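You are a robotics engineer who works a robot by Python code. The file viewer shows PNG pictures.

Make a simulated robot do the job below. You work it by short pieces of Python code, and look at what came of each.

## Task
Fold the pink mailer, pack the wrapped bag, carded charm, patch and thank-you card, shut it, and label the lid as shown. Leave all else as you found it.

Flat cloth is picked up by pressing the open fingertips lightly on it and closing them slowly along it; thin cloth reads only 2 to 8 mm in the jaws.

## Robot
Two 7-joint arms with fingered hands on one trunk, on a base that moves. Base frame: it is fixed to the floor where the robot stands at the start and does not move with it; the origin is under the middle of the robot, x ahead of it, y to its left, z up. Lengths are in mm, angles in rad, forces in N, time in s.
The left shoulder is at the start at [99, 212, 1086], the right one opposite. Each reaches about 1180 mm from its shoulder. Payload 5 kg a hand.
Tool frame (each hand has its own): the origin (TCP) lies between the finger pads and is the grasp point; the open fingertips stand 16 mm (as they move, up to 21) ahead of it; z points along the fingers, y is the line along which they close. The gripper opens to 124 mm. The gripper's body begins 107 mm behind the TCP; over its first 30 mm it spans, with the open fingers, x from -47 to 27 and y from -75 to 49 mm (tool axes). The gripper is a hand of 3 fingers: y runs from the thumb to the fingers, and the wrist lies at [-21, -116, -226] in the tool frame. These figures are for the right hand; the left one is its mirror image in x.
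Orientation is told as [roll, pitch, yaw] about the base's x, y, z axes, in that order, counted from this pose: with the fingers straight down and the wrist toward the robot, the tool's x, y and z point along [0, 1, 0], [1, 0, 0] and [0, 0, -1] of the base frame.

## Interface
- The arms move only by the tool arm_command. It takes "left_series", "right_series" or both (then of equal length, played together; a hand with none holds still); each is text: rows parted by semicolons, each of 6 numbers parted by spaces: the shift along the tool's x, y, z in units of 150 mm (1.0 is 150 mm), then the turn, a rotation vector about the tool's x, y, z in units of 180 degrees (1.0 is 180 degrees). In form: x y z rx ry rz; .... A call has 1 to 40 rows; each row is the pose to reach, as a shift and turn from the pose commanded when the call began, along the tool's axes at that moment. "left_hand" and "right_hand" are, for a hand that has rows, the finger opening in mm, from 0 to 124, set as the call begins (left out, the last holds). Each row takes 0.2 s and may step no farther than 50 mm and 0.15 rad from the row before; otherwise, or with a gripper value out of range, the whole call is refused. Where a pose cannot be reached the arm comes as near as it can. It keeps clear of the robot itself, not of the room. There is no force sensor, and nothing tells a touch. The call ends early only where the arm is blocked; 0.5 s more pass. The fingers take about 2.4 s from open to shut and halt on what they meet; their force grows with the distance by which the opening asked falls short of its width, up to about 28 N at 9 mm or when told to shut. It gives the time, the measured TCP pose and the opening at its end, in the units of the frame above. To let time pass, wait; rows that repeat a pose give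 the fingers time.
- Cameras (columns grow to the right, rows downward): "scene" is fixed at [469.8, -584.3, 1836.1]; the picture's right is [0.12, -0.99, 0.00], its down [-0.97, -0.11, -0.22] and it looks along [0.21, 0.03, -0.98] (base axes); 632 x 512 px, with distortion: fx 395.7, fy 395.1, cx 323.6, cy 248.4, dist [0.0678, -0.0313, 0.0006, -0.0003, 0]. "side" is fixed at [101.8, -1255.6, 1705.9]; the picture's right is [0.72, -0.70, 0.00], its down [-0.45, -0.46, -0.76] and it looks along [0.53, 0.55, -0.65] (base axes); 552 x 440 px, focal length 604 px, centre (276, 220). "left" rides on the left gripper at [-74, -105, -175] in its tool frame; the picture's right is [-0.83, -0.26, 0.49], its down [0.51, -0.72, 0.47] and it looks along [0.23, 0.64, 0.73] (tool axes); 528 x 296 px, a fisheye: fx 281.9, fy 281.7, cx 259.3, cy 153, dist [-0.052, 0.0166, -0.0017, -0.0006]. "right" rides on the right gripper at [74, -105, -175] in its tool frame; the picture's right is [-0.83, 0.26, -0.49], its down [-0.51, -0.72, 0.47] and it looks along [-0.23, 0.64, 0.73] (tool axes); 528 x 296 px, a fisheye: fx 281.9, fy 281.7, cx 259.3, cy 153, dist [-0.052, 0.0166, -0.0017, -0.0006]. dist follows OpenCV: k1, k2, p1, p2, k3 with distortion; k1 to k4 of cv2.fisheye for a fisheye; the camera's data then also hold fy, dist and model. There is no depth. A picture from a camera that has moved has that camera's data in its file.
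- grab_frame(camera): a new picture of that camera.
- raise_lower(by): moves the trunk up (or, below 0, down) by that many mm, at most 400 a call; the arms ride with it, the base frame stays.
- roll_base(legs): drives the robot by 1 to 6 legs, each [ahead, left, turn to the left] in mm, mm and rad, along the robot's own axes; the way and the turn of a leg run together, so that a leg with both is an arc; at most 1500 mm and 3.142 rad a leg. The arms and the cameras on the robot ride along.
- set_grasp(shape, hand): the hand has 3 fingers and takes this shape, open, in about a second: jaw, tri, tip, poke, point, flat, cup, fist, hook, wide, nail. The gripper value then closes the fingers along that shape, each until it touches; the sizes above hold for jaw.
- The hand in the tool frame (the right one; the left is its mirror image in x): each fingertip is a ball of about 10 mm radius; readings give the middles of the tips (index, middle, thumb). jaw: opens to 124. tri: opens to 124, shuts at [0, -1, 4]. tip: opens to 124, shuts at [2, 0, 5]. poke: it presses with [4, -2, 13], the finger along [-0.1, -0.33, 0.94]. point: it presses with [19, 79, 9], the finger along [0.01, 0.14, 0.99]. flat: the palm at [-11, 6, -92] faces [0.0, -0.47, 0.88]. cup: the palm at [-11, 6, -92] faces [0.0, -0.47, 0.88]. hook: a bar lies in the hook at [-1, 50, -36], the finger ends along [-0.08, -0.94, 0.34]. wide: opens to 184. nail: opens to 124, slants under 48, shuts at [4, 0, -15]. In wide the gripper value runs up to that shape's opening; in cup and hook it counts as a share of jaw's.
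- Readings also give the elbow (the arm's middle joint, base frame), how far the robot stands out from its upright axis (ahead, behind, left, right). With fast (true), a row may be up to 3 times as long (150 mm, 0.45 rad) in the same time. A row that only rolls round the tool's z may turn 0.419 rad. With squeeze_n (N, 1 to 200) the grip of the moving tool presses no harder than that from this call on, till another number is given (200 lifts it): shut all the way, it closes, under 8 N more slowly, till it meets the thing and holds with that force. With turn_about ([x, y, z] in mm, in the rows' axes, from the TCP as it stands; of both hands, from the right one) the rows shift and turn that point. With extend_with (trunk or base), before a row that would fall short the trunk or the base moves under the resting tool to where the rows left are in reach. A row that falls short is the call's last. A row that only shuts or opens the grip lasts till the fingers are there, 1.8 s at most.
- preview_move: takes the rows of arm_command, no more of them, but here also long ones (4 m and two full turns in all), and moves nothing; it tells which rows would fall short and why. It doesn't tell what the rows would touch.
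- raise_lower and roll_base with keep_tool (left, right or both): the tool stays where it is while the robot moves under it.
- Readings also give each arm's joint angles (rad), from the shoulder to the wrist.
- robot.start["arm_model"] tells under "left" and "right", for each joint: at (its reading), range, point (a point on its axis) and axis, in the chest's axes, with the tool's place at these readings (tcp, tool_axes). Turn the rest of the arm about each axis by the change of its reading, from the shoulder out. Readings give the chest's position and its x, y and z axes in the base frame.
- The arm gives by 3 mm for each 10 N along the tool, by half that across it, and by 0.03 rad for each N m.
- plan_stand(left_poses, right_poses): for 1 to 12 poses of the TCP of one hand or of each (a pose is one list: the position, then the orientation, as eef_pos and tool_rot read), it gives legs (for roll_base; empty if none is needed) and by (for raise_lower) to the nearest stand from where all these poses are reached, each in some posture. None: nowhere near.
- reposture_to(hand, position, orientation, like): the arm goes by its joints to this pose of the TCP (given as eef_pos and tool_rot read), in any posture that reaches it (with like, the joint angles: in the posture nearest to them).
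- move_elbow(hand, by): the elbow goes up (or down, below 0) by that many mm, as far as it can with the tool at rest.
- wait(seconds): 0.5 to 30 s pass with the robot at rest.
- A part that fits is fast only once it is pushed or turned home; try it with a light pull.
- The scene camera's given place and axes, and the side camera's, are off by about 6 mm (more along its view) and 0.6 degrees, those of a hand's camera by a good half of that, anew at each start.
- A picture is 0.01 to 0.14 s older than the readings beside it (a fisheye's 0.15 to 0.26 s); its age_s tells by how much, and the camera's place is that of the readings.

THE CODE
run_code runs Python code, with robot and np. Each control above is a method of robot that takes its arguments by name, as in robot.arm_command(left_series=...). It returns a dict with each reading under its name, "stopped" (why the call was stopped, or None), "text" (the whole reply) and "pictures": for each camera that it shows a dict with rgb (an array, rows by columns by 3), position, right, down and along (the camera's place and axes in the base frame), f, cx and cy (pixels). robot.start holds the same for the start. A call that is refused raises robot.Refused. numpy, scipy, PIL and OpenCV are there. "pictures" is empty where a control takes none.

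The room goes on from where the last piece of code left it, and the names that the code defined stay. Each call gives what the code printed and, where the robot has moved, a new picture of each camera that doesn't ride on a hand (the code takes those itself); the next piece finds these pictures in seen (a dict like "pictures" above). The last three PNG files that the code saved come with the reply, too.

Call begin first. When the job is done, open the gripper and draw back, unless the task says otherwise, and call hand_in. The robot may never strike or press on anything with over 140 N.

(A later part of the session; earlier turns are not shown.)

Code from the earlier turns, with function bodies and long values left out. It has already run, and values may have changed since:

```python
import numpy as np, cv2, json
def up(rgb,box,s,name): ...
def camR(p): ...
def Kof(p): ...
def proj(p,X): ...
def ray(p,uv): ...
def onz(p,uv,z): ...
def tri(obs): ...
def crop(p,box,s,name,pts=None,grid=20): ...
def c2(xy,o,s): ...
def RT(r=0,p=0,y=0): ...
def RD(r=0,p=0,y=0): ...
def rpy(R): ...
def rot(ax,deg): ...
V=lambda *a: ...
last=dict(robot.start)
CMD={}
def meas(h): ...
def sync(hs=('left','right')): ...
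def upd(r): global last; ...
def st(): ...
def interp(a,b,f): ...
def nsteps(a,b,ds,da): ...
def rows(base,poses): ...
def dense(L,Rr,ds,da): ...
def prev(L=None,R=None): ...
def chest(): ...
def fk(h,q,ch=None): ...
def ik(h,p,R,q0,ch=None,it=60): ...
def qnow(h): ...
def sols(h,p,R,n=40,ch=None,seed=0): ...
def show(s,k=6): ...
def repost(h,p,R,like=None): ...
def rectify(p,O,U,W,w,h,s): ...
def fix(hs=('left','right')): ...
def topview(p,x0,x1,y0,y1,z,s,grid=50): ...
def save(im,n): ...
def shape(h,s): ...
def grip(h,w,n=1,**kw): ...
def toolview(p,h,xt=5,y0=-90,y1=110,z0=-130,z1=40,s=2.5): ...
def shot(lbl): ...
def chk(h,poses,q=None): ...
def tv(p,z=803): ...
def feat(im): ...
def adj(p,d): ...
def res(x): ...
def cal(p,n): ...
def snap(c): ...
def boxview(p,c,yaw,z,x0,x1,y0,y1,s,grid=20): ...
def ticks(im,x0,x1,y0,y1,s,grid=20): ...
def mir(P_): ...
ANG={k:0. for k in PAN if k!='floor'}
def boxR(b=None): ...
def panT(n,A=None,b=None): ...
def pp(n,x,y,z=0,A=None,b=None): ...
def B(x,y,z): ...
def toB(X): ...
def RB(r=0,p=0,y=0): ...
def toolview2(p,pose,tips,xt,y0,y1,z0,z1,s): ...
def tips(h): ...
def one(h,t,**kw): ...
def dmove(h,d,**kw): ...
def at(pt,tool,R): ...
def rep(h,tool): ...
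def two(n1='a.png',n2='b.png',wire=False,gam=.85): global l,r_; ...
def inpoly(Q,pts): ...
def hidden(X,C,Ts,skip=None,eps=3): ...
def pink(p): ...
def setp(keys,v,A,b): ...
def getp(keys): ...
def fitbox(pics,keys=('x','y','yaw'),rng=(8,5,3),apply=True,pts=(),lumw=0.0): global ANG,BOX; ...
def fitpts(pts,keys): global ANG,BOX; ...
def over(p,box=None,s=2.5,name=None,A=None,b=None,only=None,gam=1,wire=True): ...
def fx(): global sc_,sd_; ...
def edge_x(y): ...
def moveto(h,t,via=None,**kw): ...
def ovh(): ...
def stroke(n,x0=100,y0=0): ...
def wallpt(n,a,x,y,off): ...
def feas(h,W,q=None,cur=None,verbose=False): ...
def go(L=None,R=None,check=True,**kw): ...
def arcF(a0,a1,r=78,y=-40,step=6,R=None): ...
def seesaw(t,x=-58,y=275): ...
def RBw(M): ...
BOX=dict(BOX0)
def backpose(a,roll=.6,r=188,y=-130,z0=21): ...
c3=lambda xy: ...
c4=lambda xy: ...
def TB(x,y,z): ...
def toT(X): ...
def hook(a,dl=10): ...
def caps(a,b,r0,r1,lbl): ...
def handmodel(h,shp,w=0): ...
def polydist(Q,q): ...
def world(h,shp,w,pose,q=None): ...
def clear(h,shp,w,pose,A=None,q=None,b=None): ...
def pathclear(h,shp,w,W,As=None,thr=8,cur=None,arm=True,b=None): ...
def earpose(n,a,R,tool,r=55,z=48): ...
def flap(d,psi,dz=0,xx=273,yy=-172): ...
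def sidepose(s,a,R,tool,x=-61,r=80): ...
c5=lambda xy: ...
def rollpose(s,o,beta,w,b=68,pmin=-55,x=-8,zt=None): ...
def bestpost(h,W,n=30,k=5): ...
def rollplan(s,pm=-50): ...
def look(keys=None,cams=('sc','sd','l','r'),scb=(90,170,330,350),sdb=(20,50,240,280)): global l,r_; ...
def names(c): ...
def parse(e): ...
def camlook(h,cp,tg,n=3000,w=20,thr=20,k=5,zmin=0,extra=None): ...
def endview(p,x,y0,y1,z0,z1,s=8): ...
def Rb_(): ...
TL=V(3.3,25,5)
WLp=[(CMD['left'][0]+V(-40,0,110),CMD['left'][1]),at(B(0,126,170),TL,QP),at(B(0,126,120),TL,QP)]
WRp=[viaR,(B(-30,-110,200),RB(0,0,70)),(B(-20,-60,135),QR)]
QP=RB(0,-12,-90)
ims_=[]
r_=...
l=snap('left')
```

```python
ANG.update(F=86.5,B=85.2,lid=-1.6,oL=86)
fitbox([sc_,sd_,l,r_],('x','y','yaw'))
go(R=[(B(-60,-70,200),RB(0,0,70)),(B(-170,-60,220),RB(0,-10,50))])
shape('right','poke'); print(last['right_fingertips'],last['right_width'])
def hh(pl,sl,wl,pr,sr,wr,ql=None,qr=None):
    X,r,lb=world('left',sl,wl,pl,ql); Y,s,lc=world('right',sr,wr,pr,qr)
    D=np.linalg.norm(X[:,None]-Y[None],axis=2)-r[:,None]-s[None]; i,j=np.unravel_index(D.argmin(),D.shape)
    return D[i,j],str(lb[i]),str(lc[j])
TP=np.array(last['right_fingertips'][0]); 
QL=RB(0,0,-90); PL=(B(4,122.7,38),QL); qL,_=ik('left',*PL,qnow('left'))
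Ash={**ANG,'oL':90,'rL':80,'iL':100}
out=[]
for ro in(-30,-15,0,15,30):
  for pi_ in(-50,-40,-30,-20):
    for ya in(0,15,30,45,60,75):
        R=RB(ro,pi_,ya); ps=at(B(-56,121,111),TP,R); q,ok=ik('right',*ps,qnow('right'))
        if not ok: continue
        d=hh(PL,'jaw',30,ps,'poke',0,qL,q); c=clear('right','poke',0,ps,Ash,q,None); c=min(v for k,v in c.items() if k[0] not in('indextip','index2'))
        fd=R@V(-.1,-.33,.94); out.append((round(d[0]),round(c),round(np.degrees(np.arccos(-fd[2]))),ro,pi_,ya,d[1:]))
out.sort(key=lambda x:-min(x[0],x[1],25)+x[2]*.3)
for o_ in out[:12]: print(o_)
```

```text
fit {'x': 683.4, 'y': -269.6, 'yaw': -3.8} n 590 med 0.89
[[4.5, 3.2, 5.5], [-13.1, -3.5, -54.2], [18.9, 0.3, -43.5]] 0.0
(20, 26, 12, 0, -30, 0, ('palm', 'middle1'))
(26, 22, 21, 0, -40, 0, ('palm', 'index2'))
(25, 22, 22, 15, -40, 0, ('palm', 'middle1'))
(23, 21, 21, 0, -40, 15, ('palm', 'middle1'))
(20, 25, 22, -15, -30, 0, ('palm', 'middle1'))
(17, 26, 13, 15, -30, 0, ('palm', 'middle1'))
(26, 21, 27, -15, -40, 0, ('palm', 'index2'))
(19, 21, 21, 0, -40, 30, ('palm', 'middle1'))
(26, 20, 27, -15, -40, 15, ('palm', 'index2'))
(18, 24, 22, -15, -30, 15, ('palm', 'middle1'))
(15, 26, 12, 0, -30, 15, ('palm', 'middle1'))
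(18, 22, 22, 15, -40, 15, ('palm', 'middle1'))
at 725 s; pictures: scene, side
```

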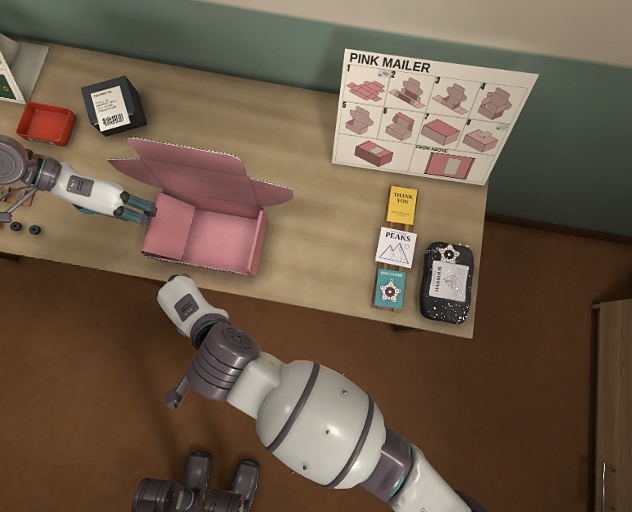

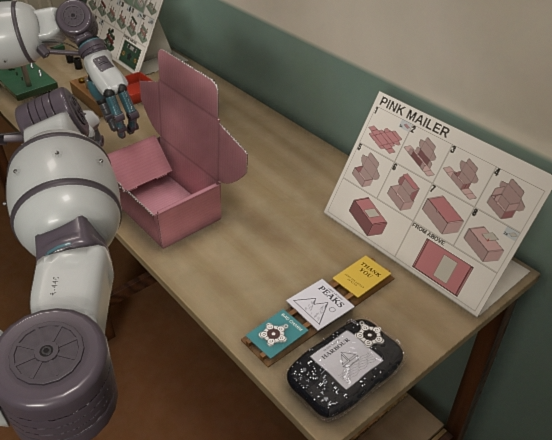

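```python
fx(); fitbox([sc_,sd_],('x','y','yaw'))
QL=RB(0,0,-89.5)
go(L=(B(2,104,170),QL),lh=90); fix(['left'])
seq=[(84,106,100),(70,106,84),(56,107,72),(44,110,60),(30,115,50),(18,120,44),(0,122.5,41)]
for i,(w,y,z) in enumerate(seq):
    go(L=(B(2,y,z),QL),lh=w,hold=2,squeeze_n=12)
    print(w,np.round([toB(t) for t in tips('left')],1).tolist())
QF=RB(0,-38,20)
WRp=[at(B(-130,60,190),TP,QF),at(B(-90,121,150),TP,QF),at(B(-57,121,125),TP,QF)]
ANG.update(oL=90,rL=75,iL=105)
pathclear('right','poke',0,WRp,thr=20); print([hh(CMD['left'],'jaw',5,w_,'poke',0) for w_ in WRp])
go(R=WRp); fix(['right'])
look(('x','y','yaw'),scb=(100,120,320,300),sdb=(70,40,270,260))
```

```text
fit {'x': 683.6, 'y': -270.8, 'yaw': -3.7} n 513 med 0.66
84 [[-7.2, 54.9, 91.8], [17.6, 55.0, 92.0], [0.8, 157.7, 93.4]]
70 [[-7.1, 61.8, 76.4], [16.5, 62.6, 76.4], [1.7, 155.1, 77.2]]
56 [[-6.2, 71.0, 66.8], [16.5, 70.3, 67.2], [0.9, 146.2, 68.3]]
44 [[-6.4, 84.0, 53.2], [16.1, 82.7, 53.7], [0.7, 139.9, 55.3]]
30 [[-6.1, 97.5, 44.7], [16.6, 96.1, 45.0], [1.5, 135.2, 45.7]]
18 [[-7.7, 106.3, 38.1], [17.9, 104.9, 39.9], [1.1, 132.1, 41.7]]
0 [[-6.1, 109.0, 35.8], [18.6, 107.1, 36.3], [1.4, 134.0, 37.9]]
right clear: indextip/rL 16@2, indextip/iL 16@2, indextip/oL 19@2
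[(np.float64(107.42843106826265), 'palm', 'indextip'), (np.float64(49.520672595294215), 'palm', 'indextip'), (np.float64(20.674049741386945), 'palm', 'index2')]
fit {'x': 683.8, 'y': -273.8, 'yaw': -3.9} n 532 med 0.76
at 739 s; pictures: scene, side, a.png, b.png, c.png
```

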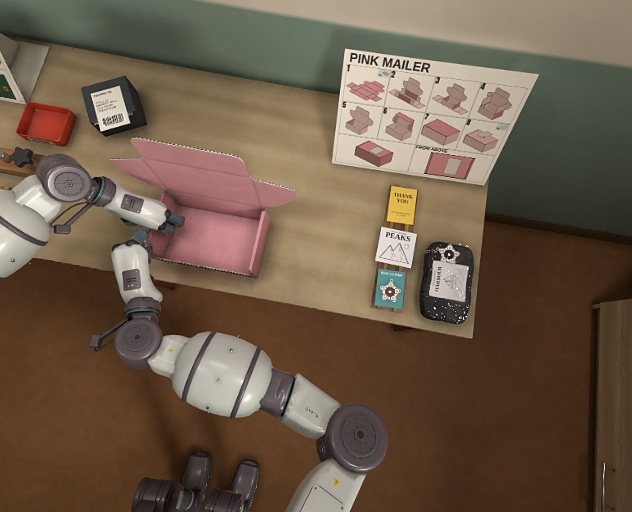

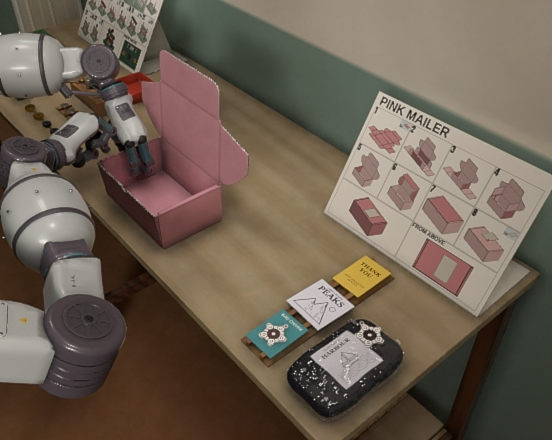

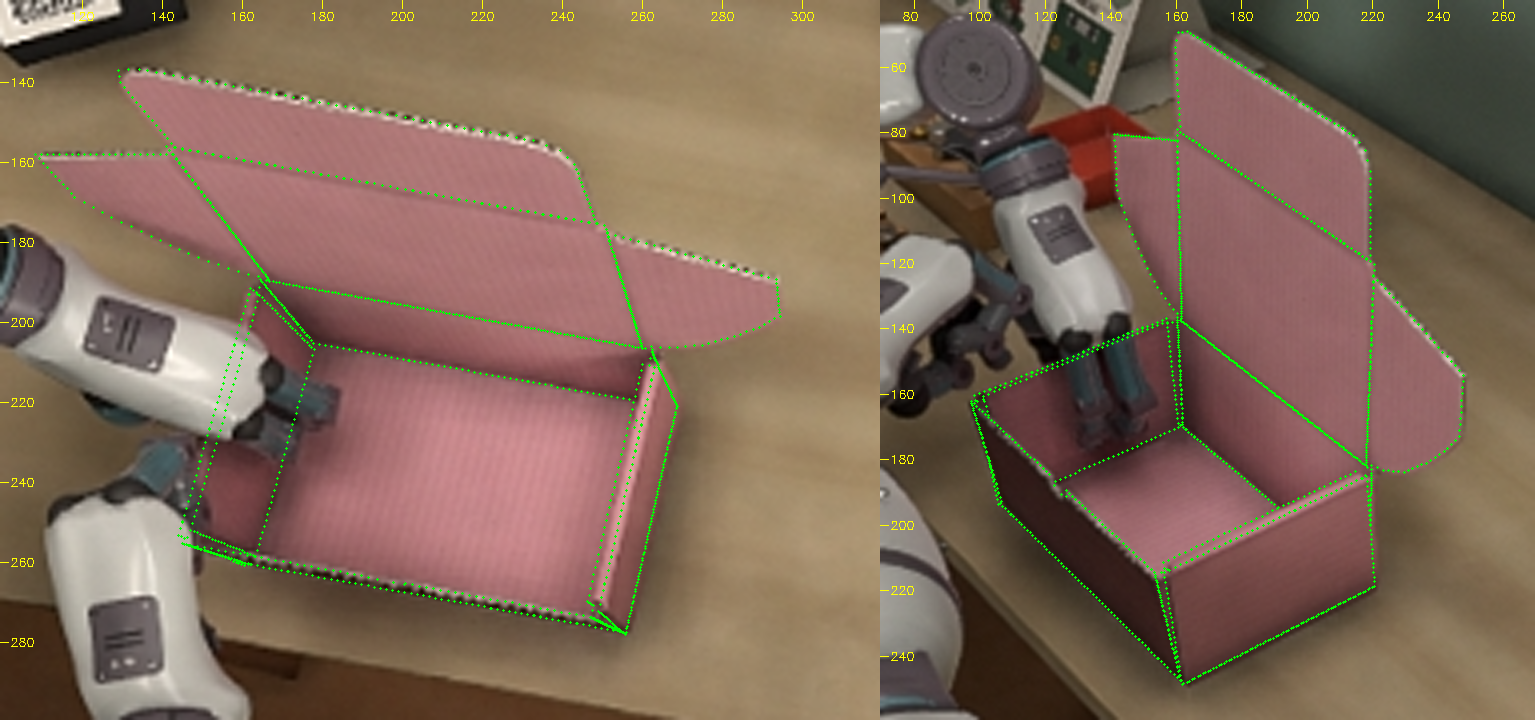

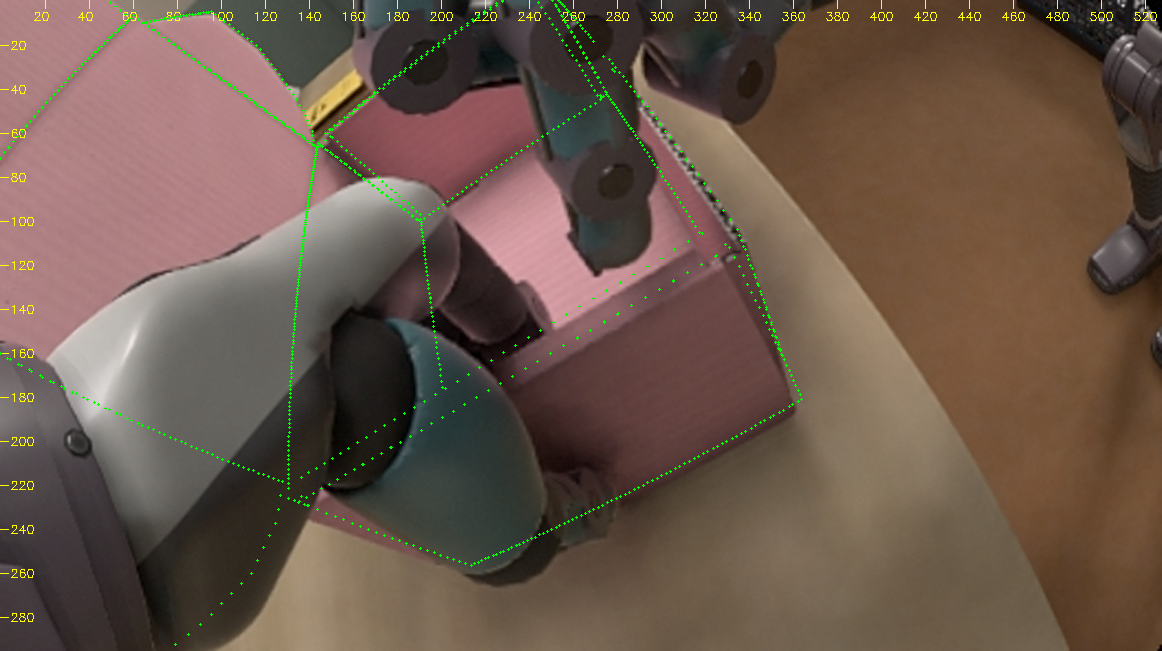

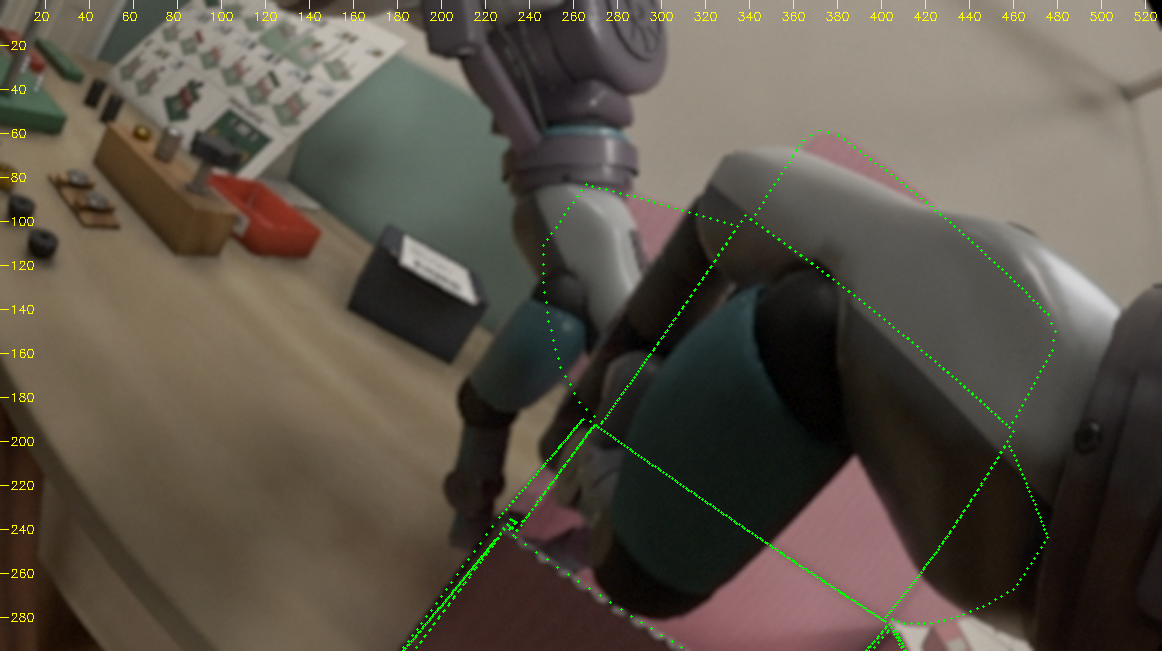

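```python
print(np.round([toB(t) for t in tips('left')],1).tolist())
go(R=at(B(-55,122,114),TP,QF)); print(toB(tips('right')[0]))
l=snap('left'); r_=snap('right')
a=endview(r_,-62,80,160,60,150,8); b=over(l,(220,50,360,170),6,None,gam=.8,wire=False)
save(np.hstack([a,b]),'a.png')
```

```text
[[-6.7, 112.1, 35.2], [17.6, 110.0, 36.2], [0.3, 136.8, 37.8]]
[-56.7 119.9 112.9]
at 740 s; pictures: scene, side, a.png
```

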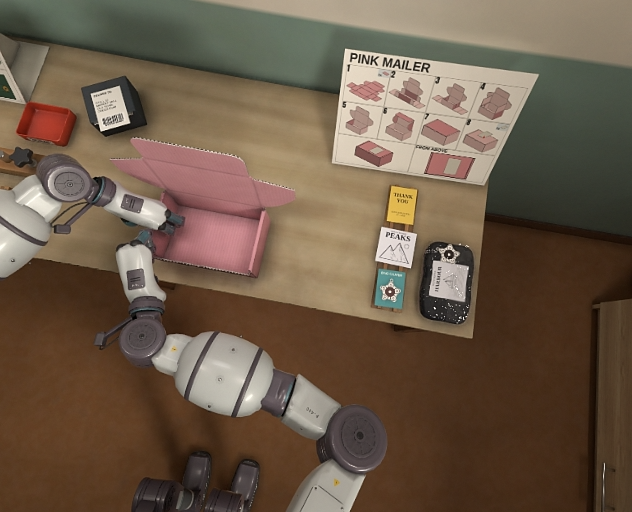

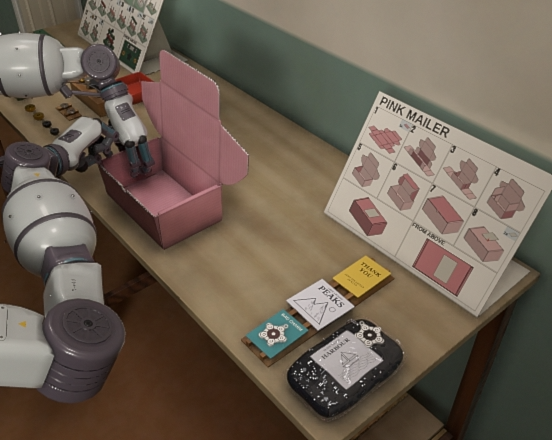

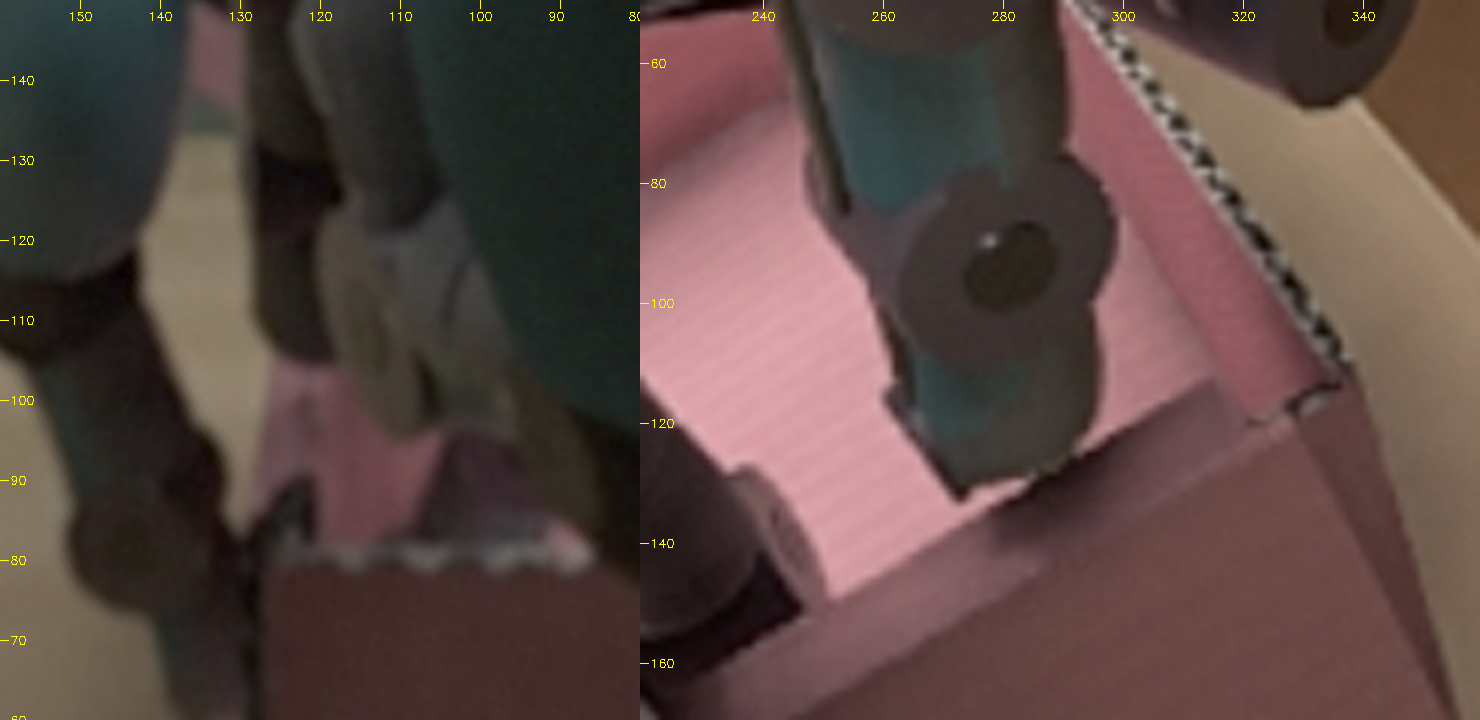

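```python
fix(['right'])
ims_=[]
for z in (111,107,103,100,97):
    go(R=at(B(-55,123,z),TP,QF))
    print(z,toB(tips('right')[0]),np.round(toB(meas('right')[0])-toB(CMD['right'][0]),1),last['right_fingertips'][0])
    r_=snap('right'); ims_.append(endview(r_,-75,100,150,75,130,7))
l=snap('left'); over(l,(220,50,360,170),6,'b.png',gam=.8,wire=False)
save(np.hstack(ims_),'a.png')
```

```text
111 [-56.9 121.2 112.8] [ 0.1 -0.6  2. ] [4.1, 1.2, 4.3]
107 [-56.8 121.6 109.4] [ 0.2 -0.2  2.6] [4.1, 1.2, 4.3]
103 [-56.9 122.6 109.3] [-0.2  0.8  5.9] [3.9, 1.8, 4.0]
100 [-57.3 122.8 108.3] [-2.1 -0.2  8.3] [4.6, 3.0, 5.4]
97 [-56.4 122.9 107.1] [-1.2 -0.1 10. ] [4.6, 3.0, 5.4]
at 744 s; pictures: scene, side, b.png, a.png
```

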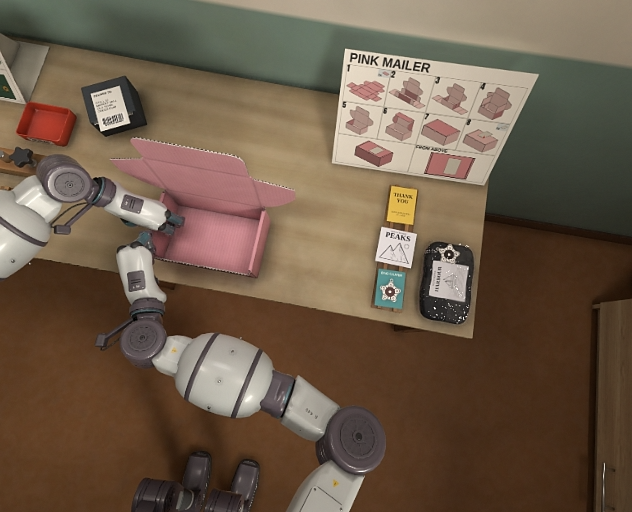

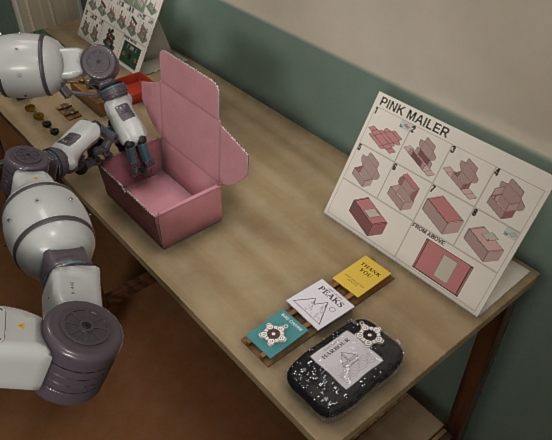

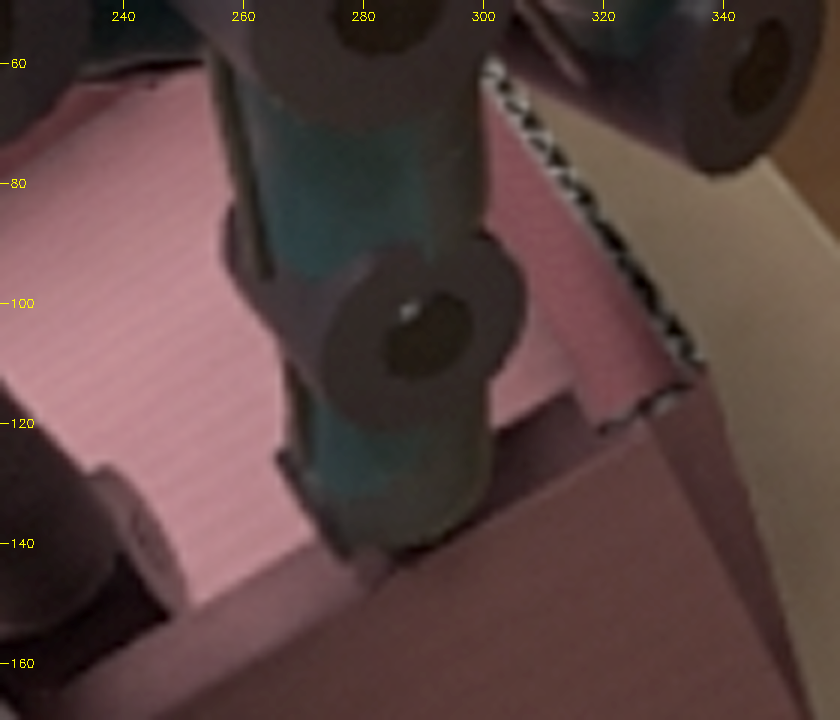

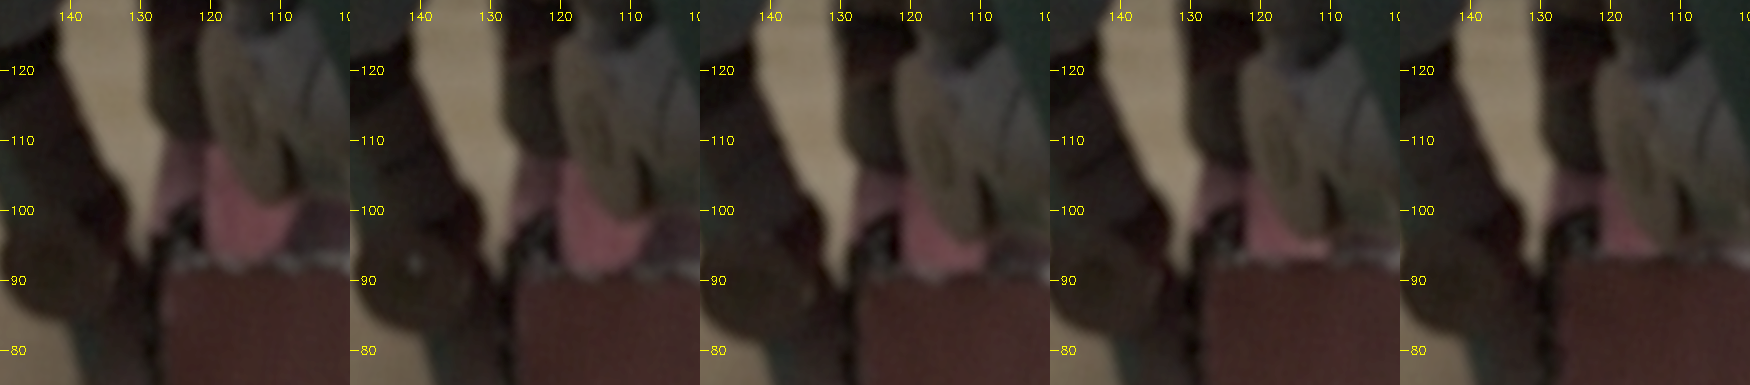

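```python
ims_=[]
go(R=at(B(-55,122.5,95),TP,QF)); print(toB(tips('right')[0]))
r_=snap('right'); ims_.append(endview(r_,-75,100,150,75,130,7))
for w in (12,30):
    go(L=CMD['left'],lh=w,hold=3)
    print(w,toB(tips('right')[0]),np.round([toB(t) for t in tips('left')],1).tolist())
    r_=snap('right'); ims_.append(endview(r_,-75,100,150,75,130,7))
fx()
save(np.hstack(ims_),'a.png')
a=over(sd_,(90,120,200,220),7,None,gam=.7,wire=False); b=over(sc_,(130,180,240,280),7,None,gam=.7,wire=False); save(np.hstack([a,b]),'b.png')
```

```text
[-56.8 122.7 108.7]
12 [-56.2 121.7 106.2] [[-7.7, 110.3, 33.0], [16.8, 111.8, 34.7], [0.5, 144.0, 36.0]]
30 [-56.2 121.8 106.1] [[-8.0, 104.1, 34.9], [17.2, 103.1, 35.7], [-0.2, 153.5, 35.5]]
at 748 s; pictures: scene, side, a.png, b.png
```

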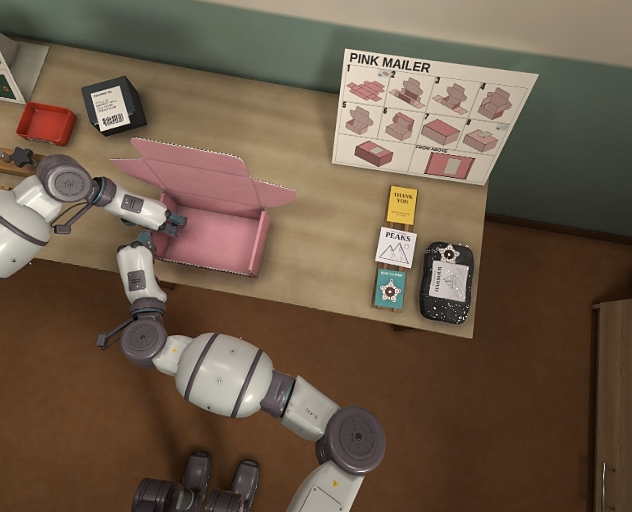

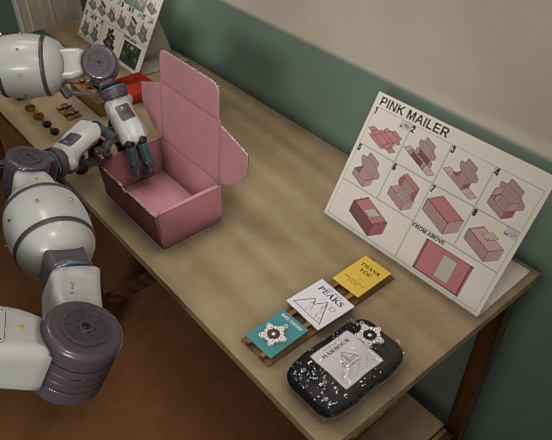

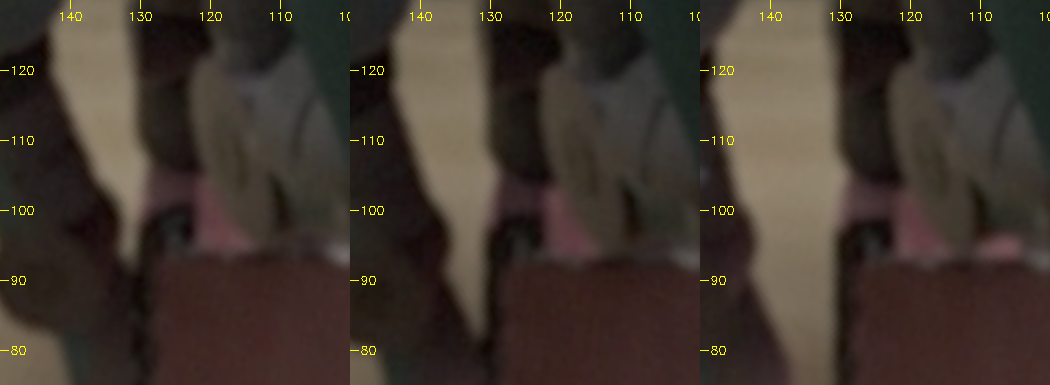

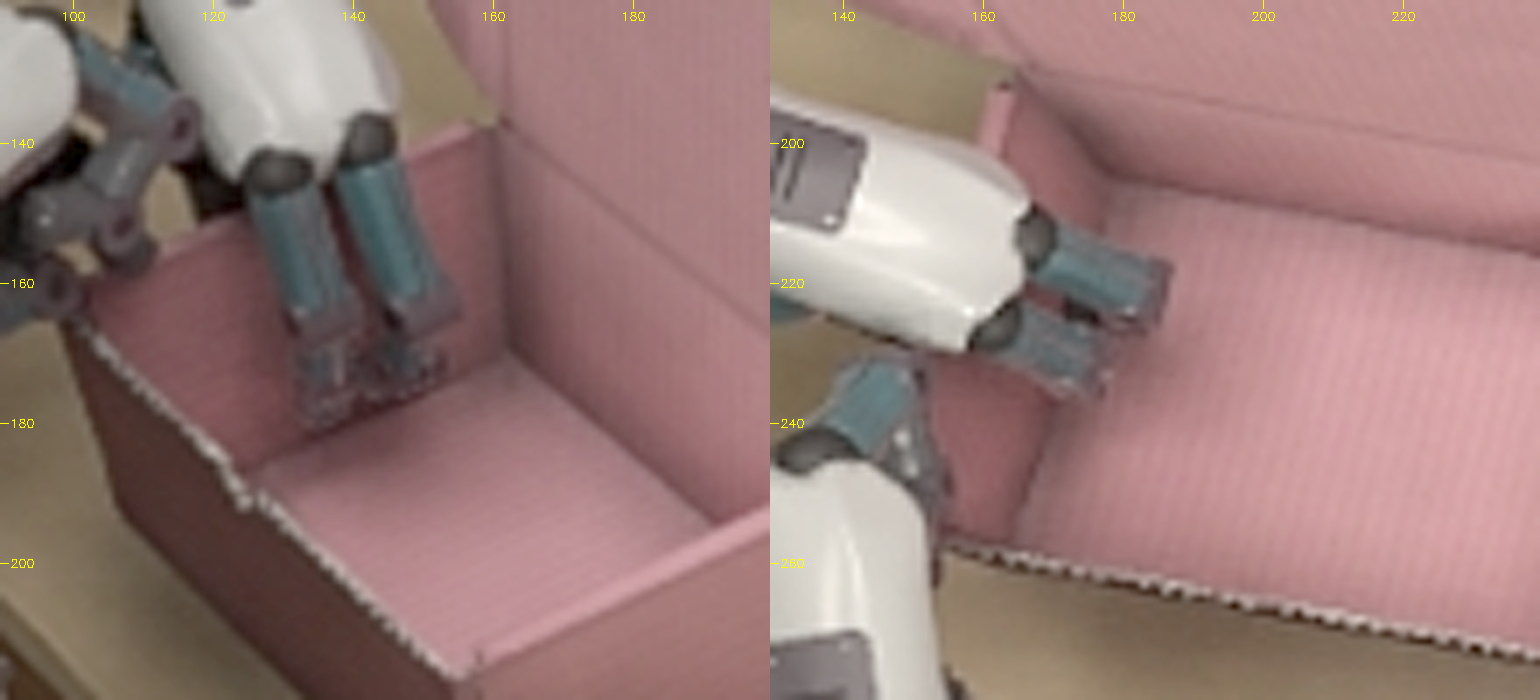

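```python
ims_=[]
go(L=CMD['left'],lh=56,hold=3)
for z in (93,100,106,112,125):
    go(R=at(B(-55,122.5,z),TP,QF)); print(z,toB(tips('right')[0]))
    r_=snap('right'); ims_.append(endview(r_,-75,100,150,75,130,7))
upd(robot.wait(seconds=3)); r_=snap('right'); ims_.append(endview(r_,-75,100,150,75,130,7))
fx()
save(np.vstack([np.hstack(ims_[:3]),np.hstack(ims_[3:])]),'a.png')
a=over(sd_,(90,120,200,220),7,None,gam=.7,wire=False); b=over(sc_,(130,180,240,280),7,None,gam=.7,wire=False); save(np.hstack([a,b]),'b.png')
```

```text
93 [-56.3 121.6 105.9]
100 [-56.7 120.9 107.5]
106 [-65.4 122.1 108.4]
112 [-66.5 121.1 109.3]
125 [-57.6 121.9 125.1]
at 756 s; pictures: scene, side, a.png, b.png
```

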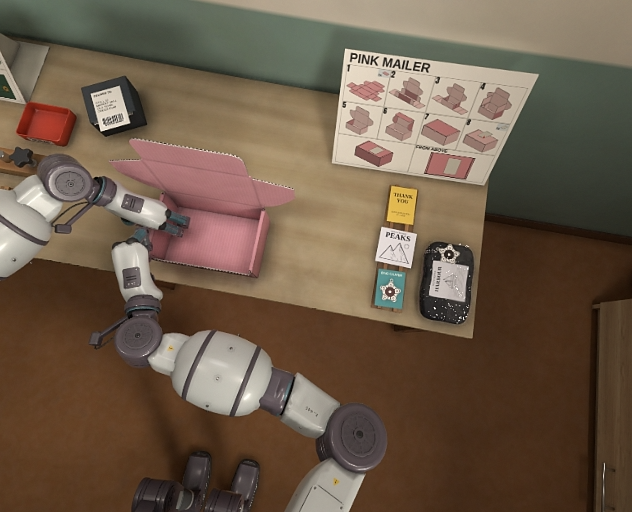

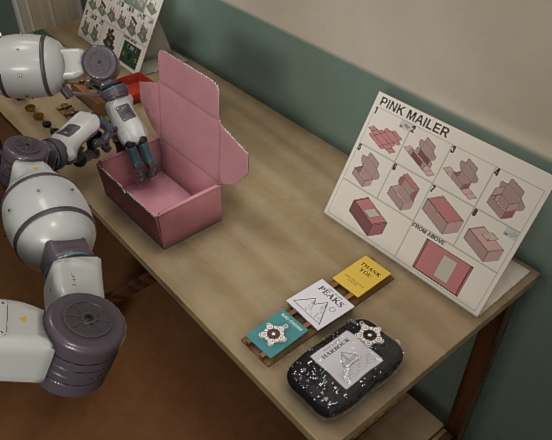

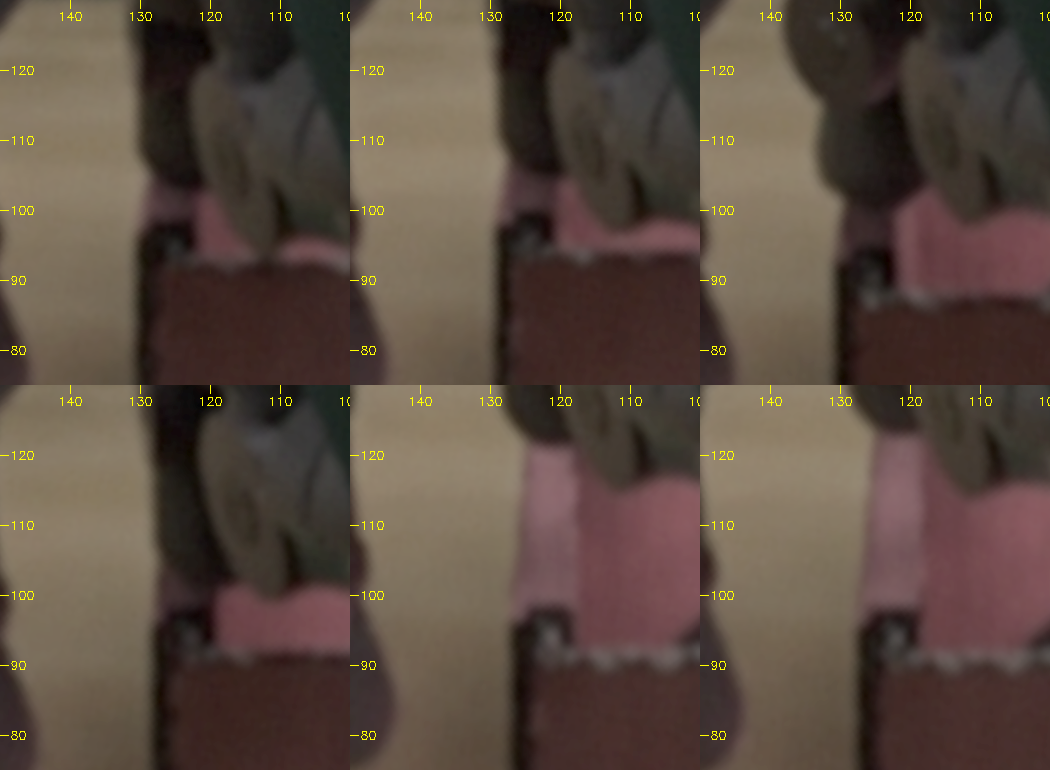

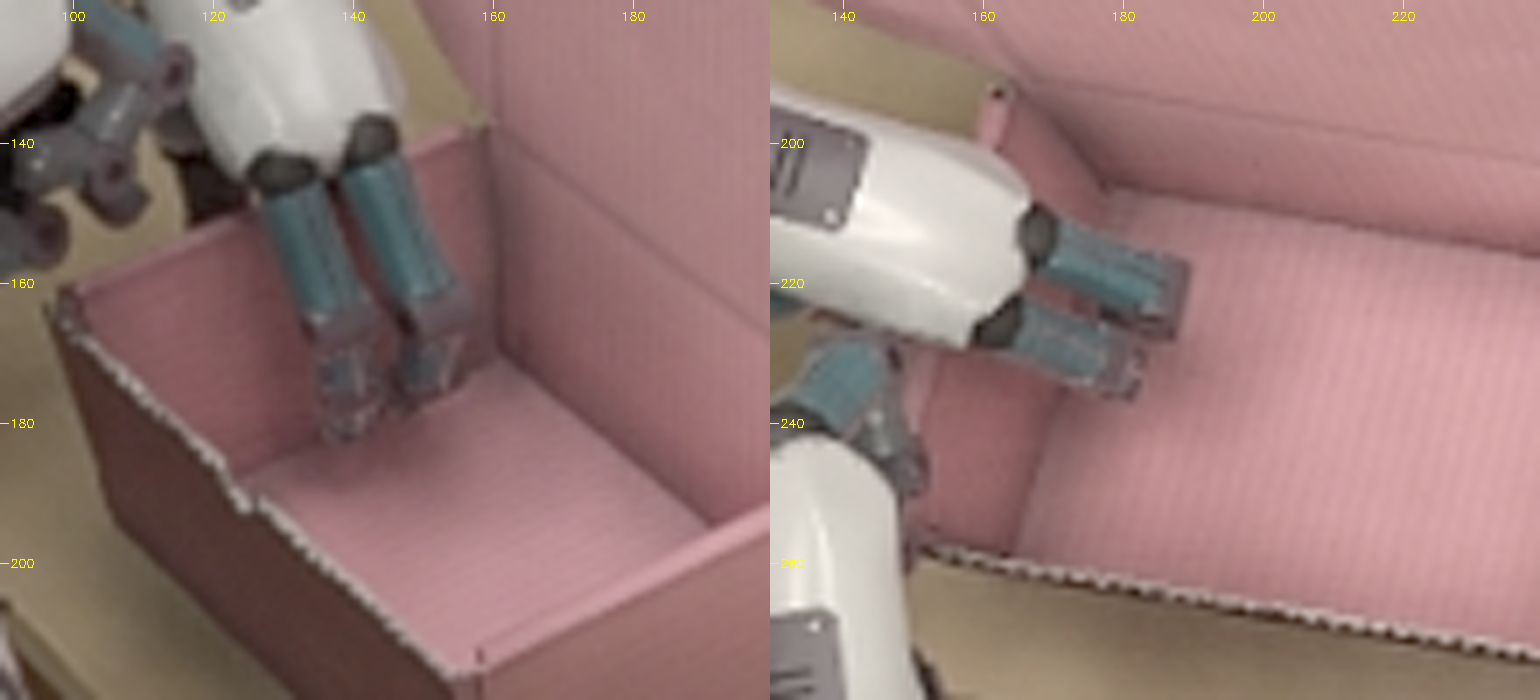

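```python
ANG.update(oL=90,rL=82,iL=98)
go(R=[at(B(-110,100,160),TP,QF),at(B(-130,0,170),TP,QF)])
go(L=[(B(2,122,150),QL),(B(-40,190,220),QL)])
fx(); fitbox([sc_,sd_],('x','y','yaw'))
QF=RB(0,-35,20)
WRp=[at(B(-80,-121,150),TP,QF),at(B(-30,-121,116),TP,QF)]
pathclear('right','poke',0,WRp,thr=20); feas('right',WRp,verbose=True)
go(R=WRp); fix(['right'])
print(toB(tips('right')[0]))
look(('x','y','yaw'),scb=(100,120,320,300),sdb=(70,40,270,260))
save(endview(r_,-45,-160,-80,60,150,8),'b.png')
```

```text
fit {'x': 682.6, 'y': -273.3, 'yaw': -3.3} n 477 med 0.66
right clear: indextip/rR 8@1, indextip/iR 8@1, indextip/oR 10@1, indextip/eFR 14@1
right ok margin 0.27 lowest elbow 1042 [1.57, 0.94, -1.31, 2.01, 0.11, -0.73, 1.24]
[ -33.4 -121.5  114.3]
fit {'x': 682.9, 'y': -274.0, 'yaw': -3.0} n 712 med 0.84
at 763 s; pictures: scene, side, a.png, c.png, b.png
```

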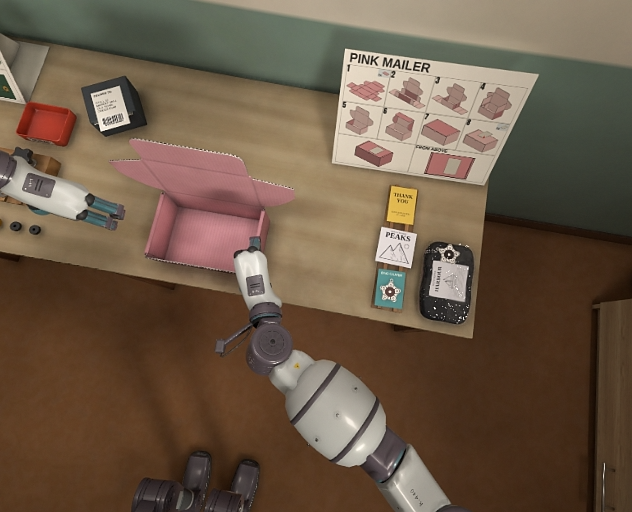

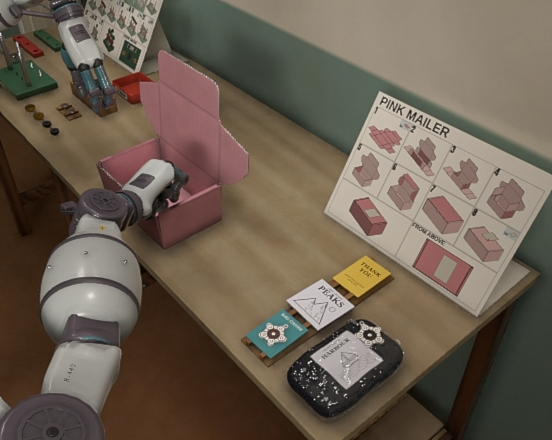

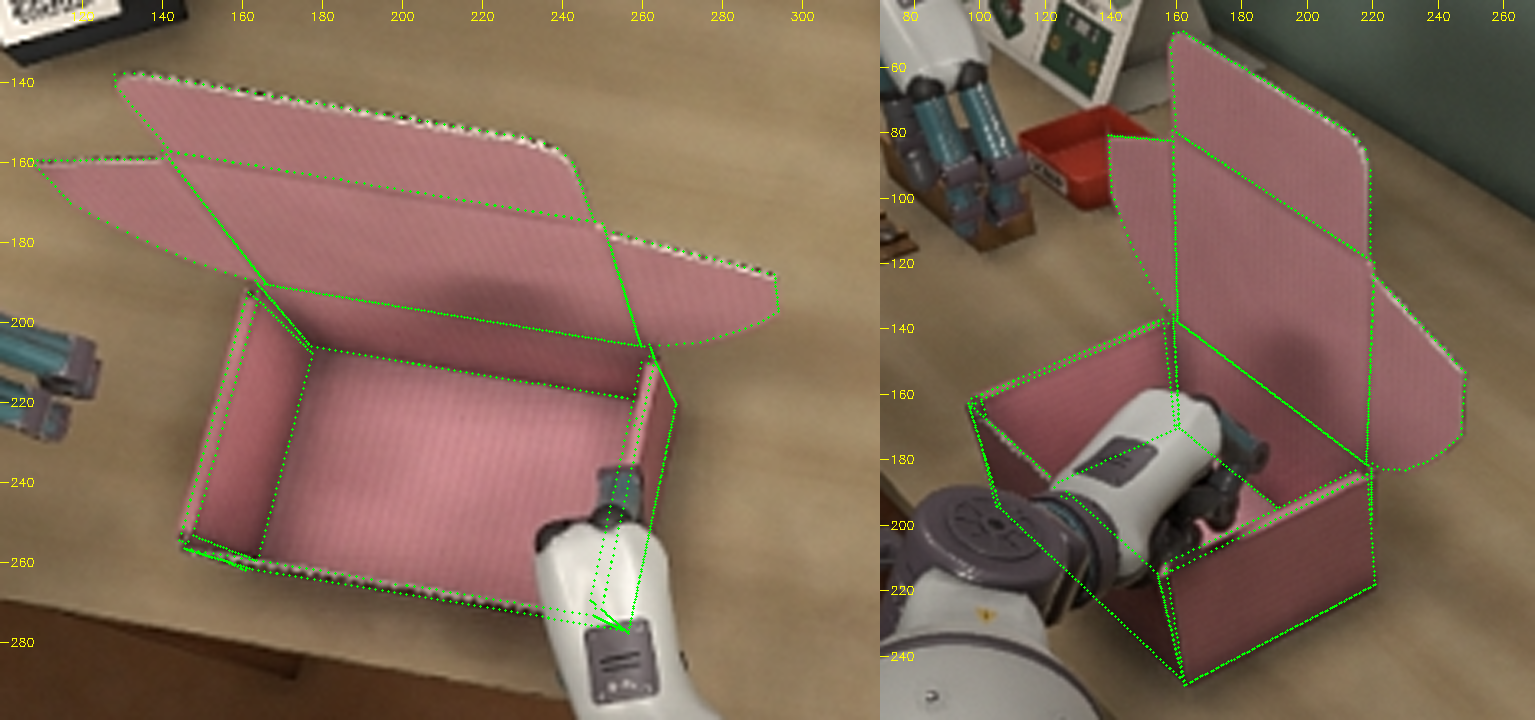

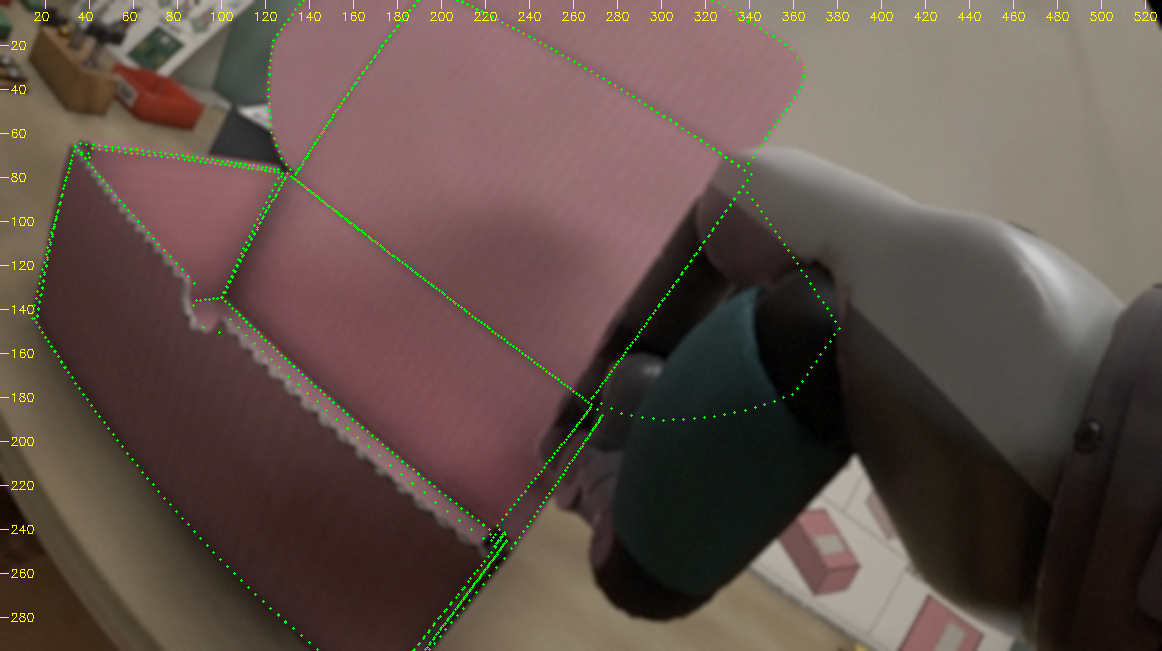

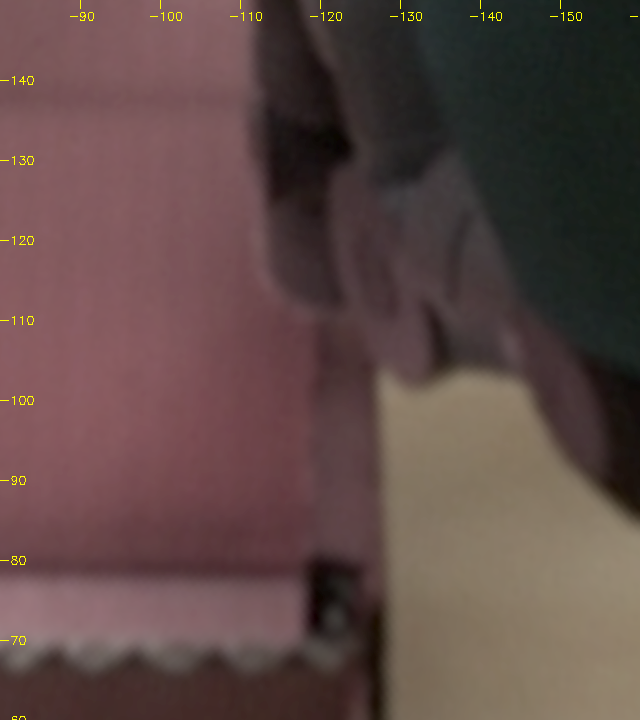

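```python
ims_=[]
pr_,Rr_=CMD['right']; z0=toB(pr_+Rr_@TP)[2]
r_=snap('right'); ims_.append(endview(r_,-75,-150,-100,75,130,7))
for z in (108,101,95,120):
    go(R=(pr_+V(0,0,z-z0),Rr_)); print(z,toB(tips('right')[0]),last['right_fingertips'][0])
    r_=snap('right'); ims_.append(endview(r_,-75,-150,-100,75,130,7))
go(R=at(B(-90,-140,200),TP,QF))
look(('x','y','yaw'),scb=(100,120,320,300),sdb=(70,40,270,260))
save(np.hstack(ims_),'b.png')
```

```text
108 [ -34.7 -119.7  108.5] [4.7, 1.1, 4.2]
101 [ -32.6 -117.   103.2] [4.9, 2.8, 4.9]
95 [ -33.  -120.5   97. ] [3.7, 2.3, 3.6]
120 [ -33.6 -121.4  118.7] [4.2, 1.3, 4.2]
fit {'x': 676.4, 'y': -282.6, 'yaw': -0.4} n 726 med 0.65
at 767 s; pictures: scene, side, a.png, c.png, b.png
```

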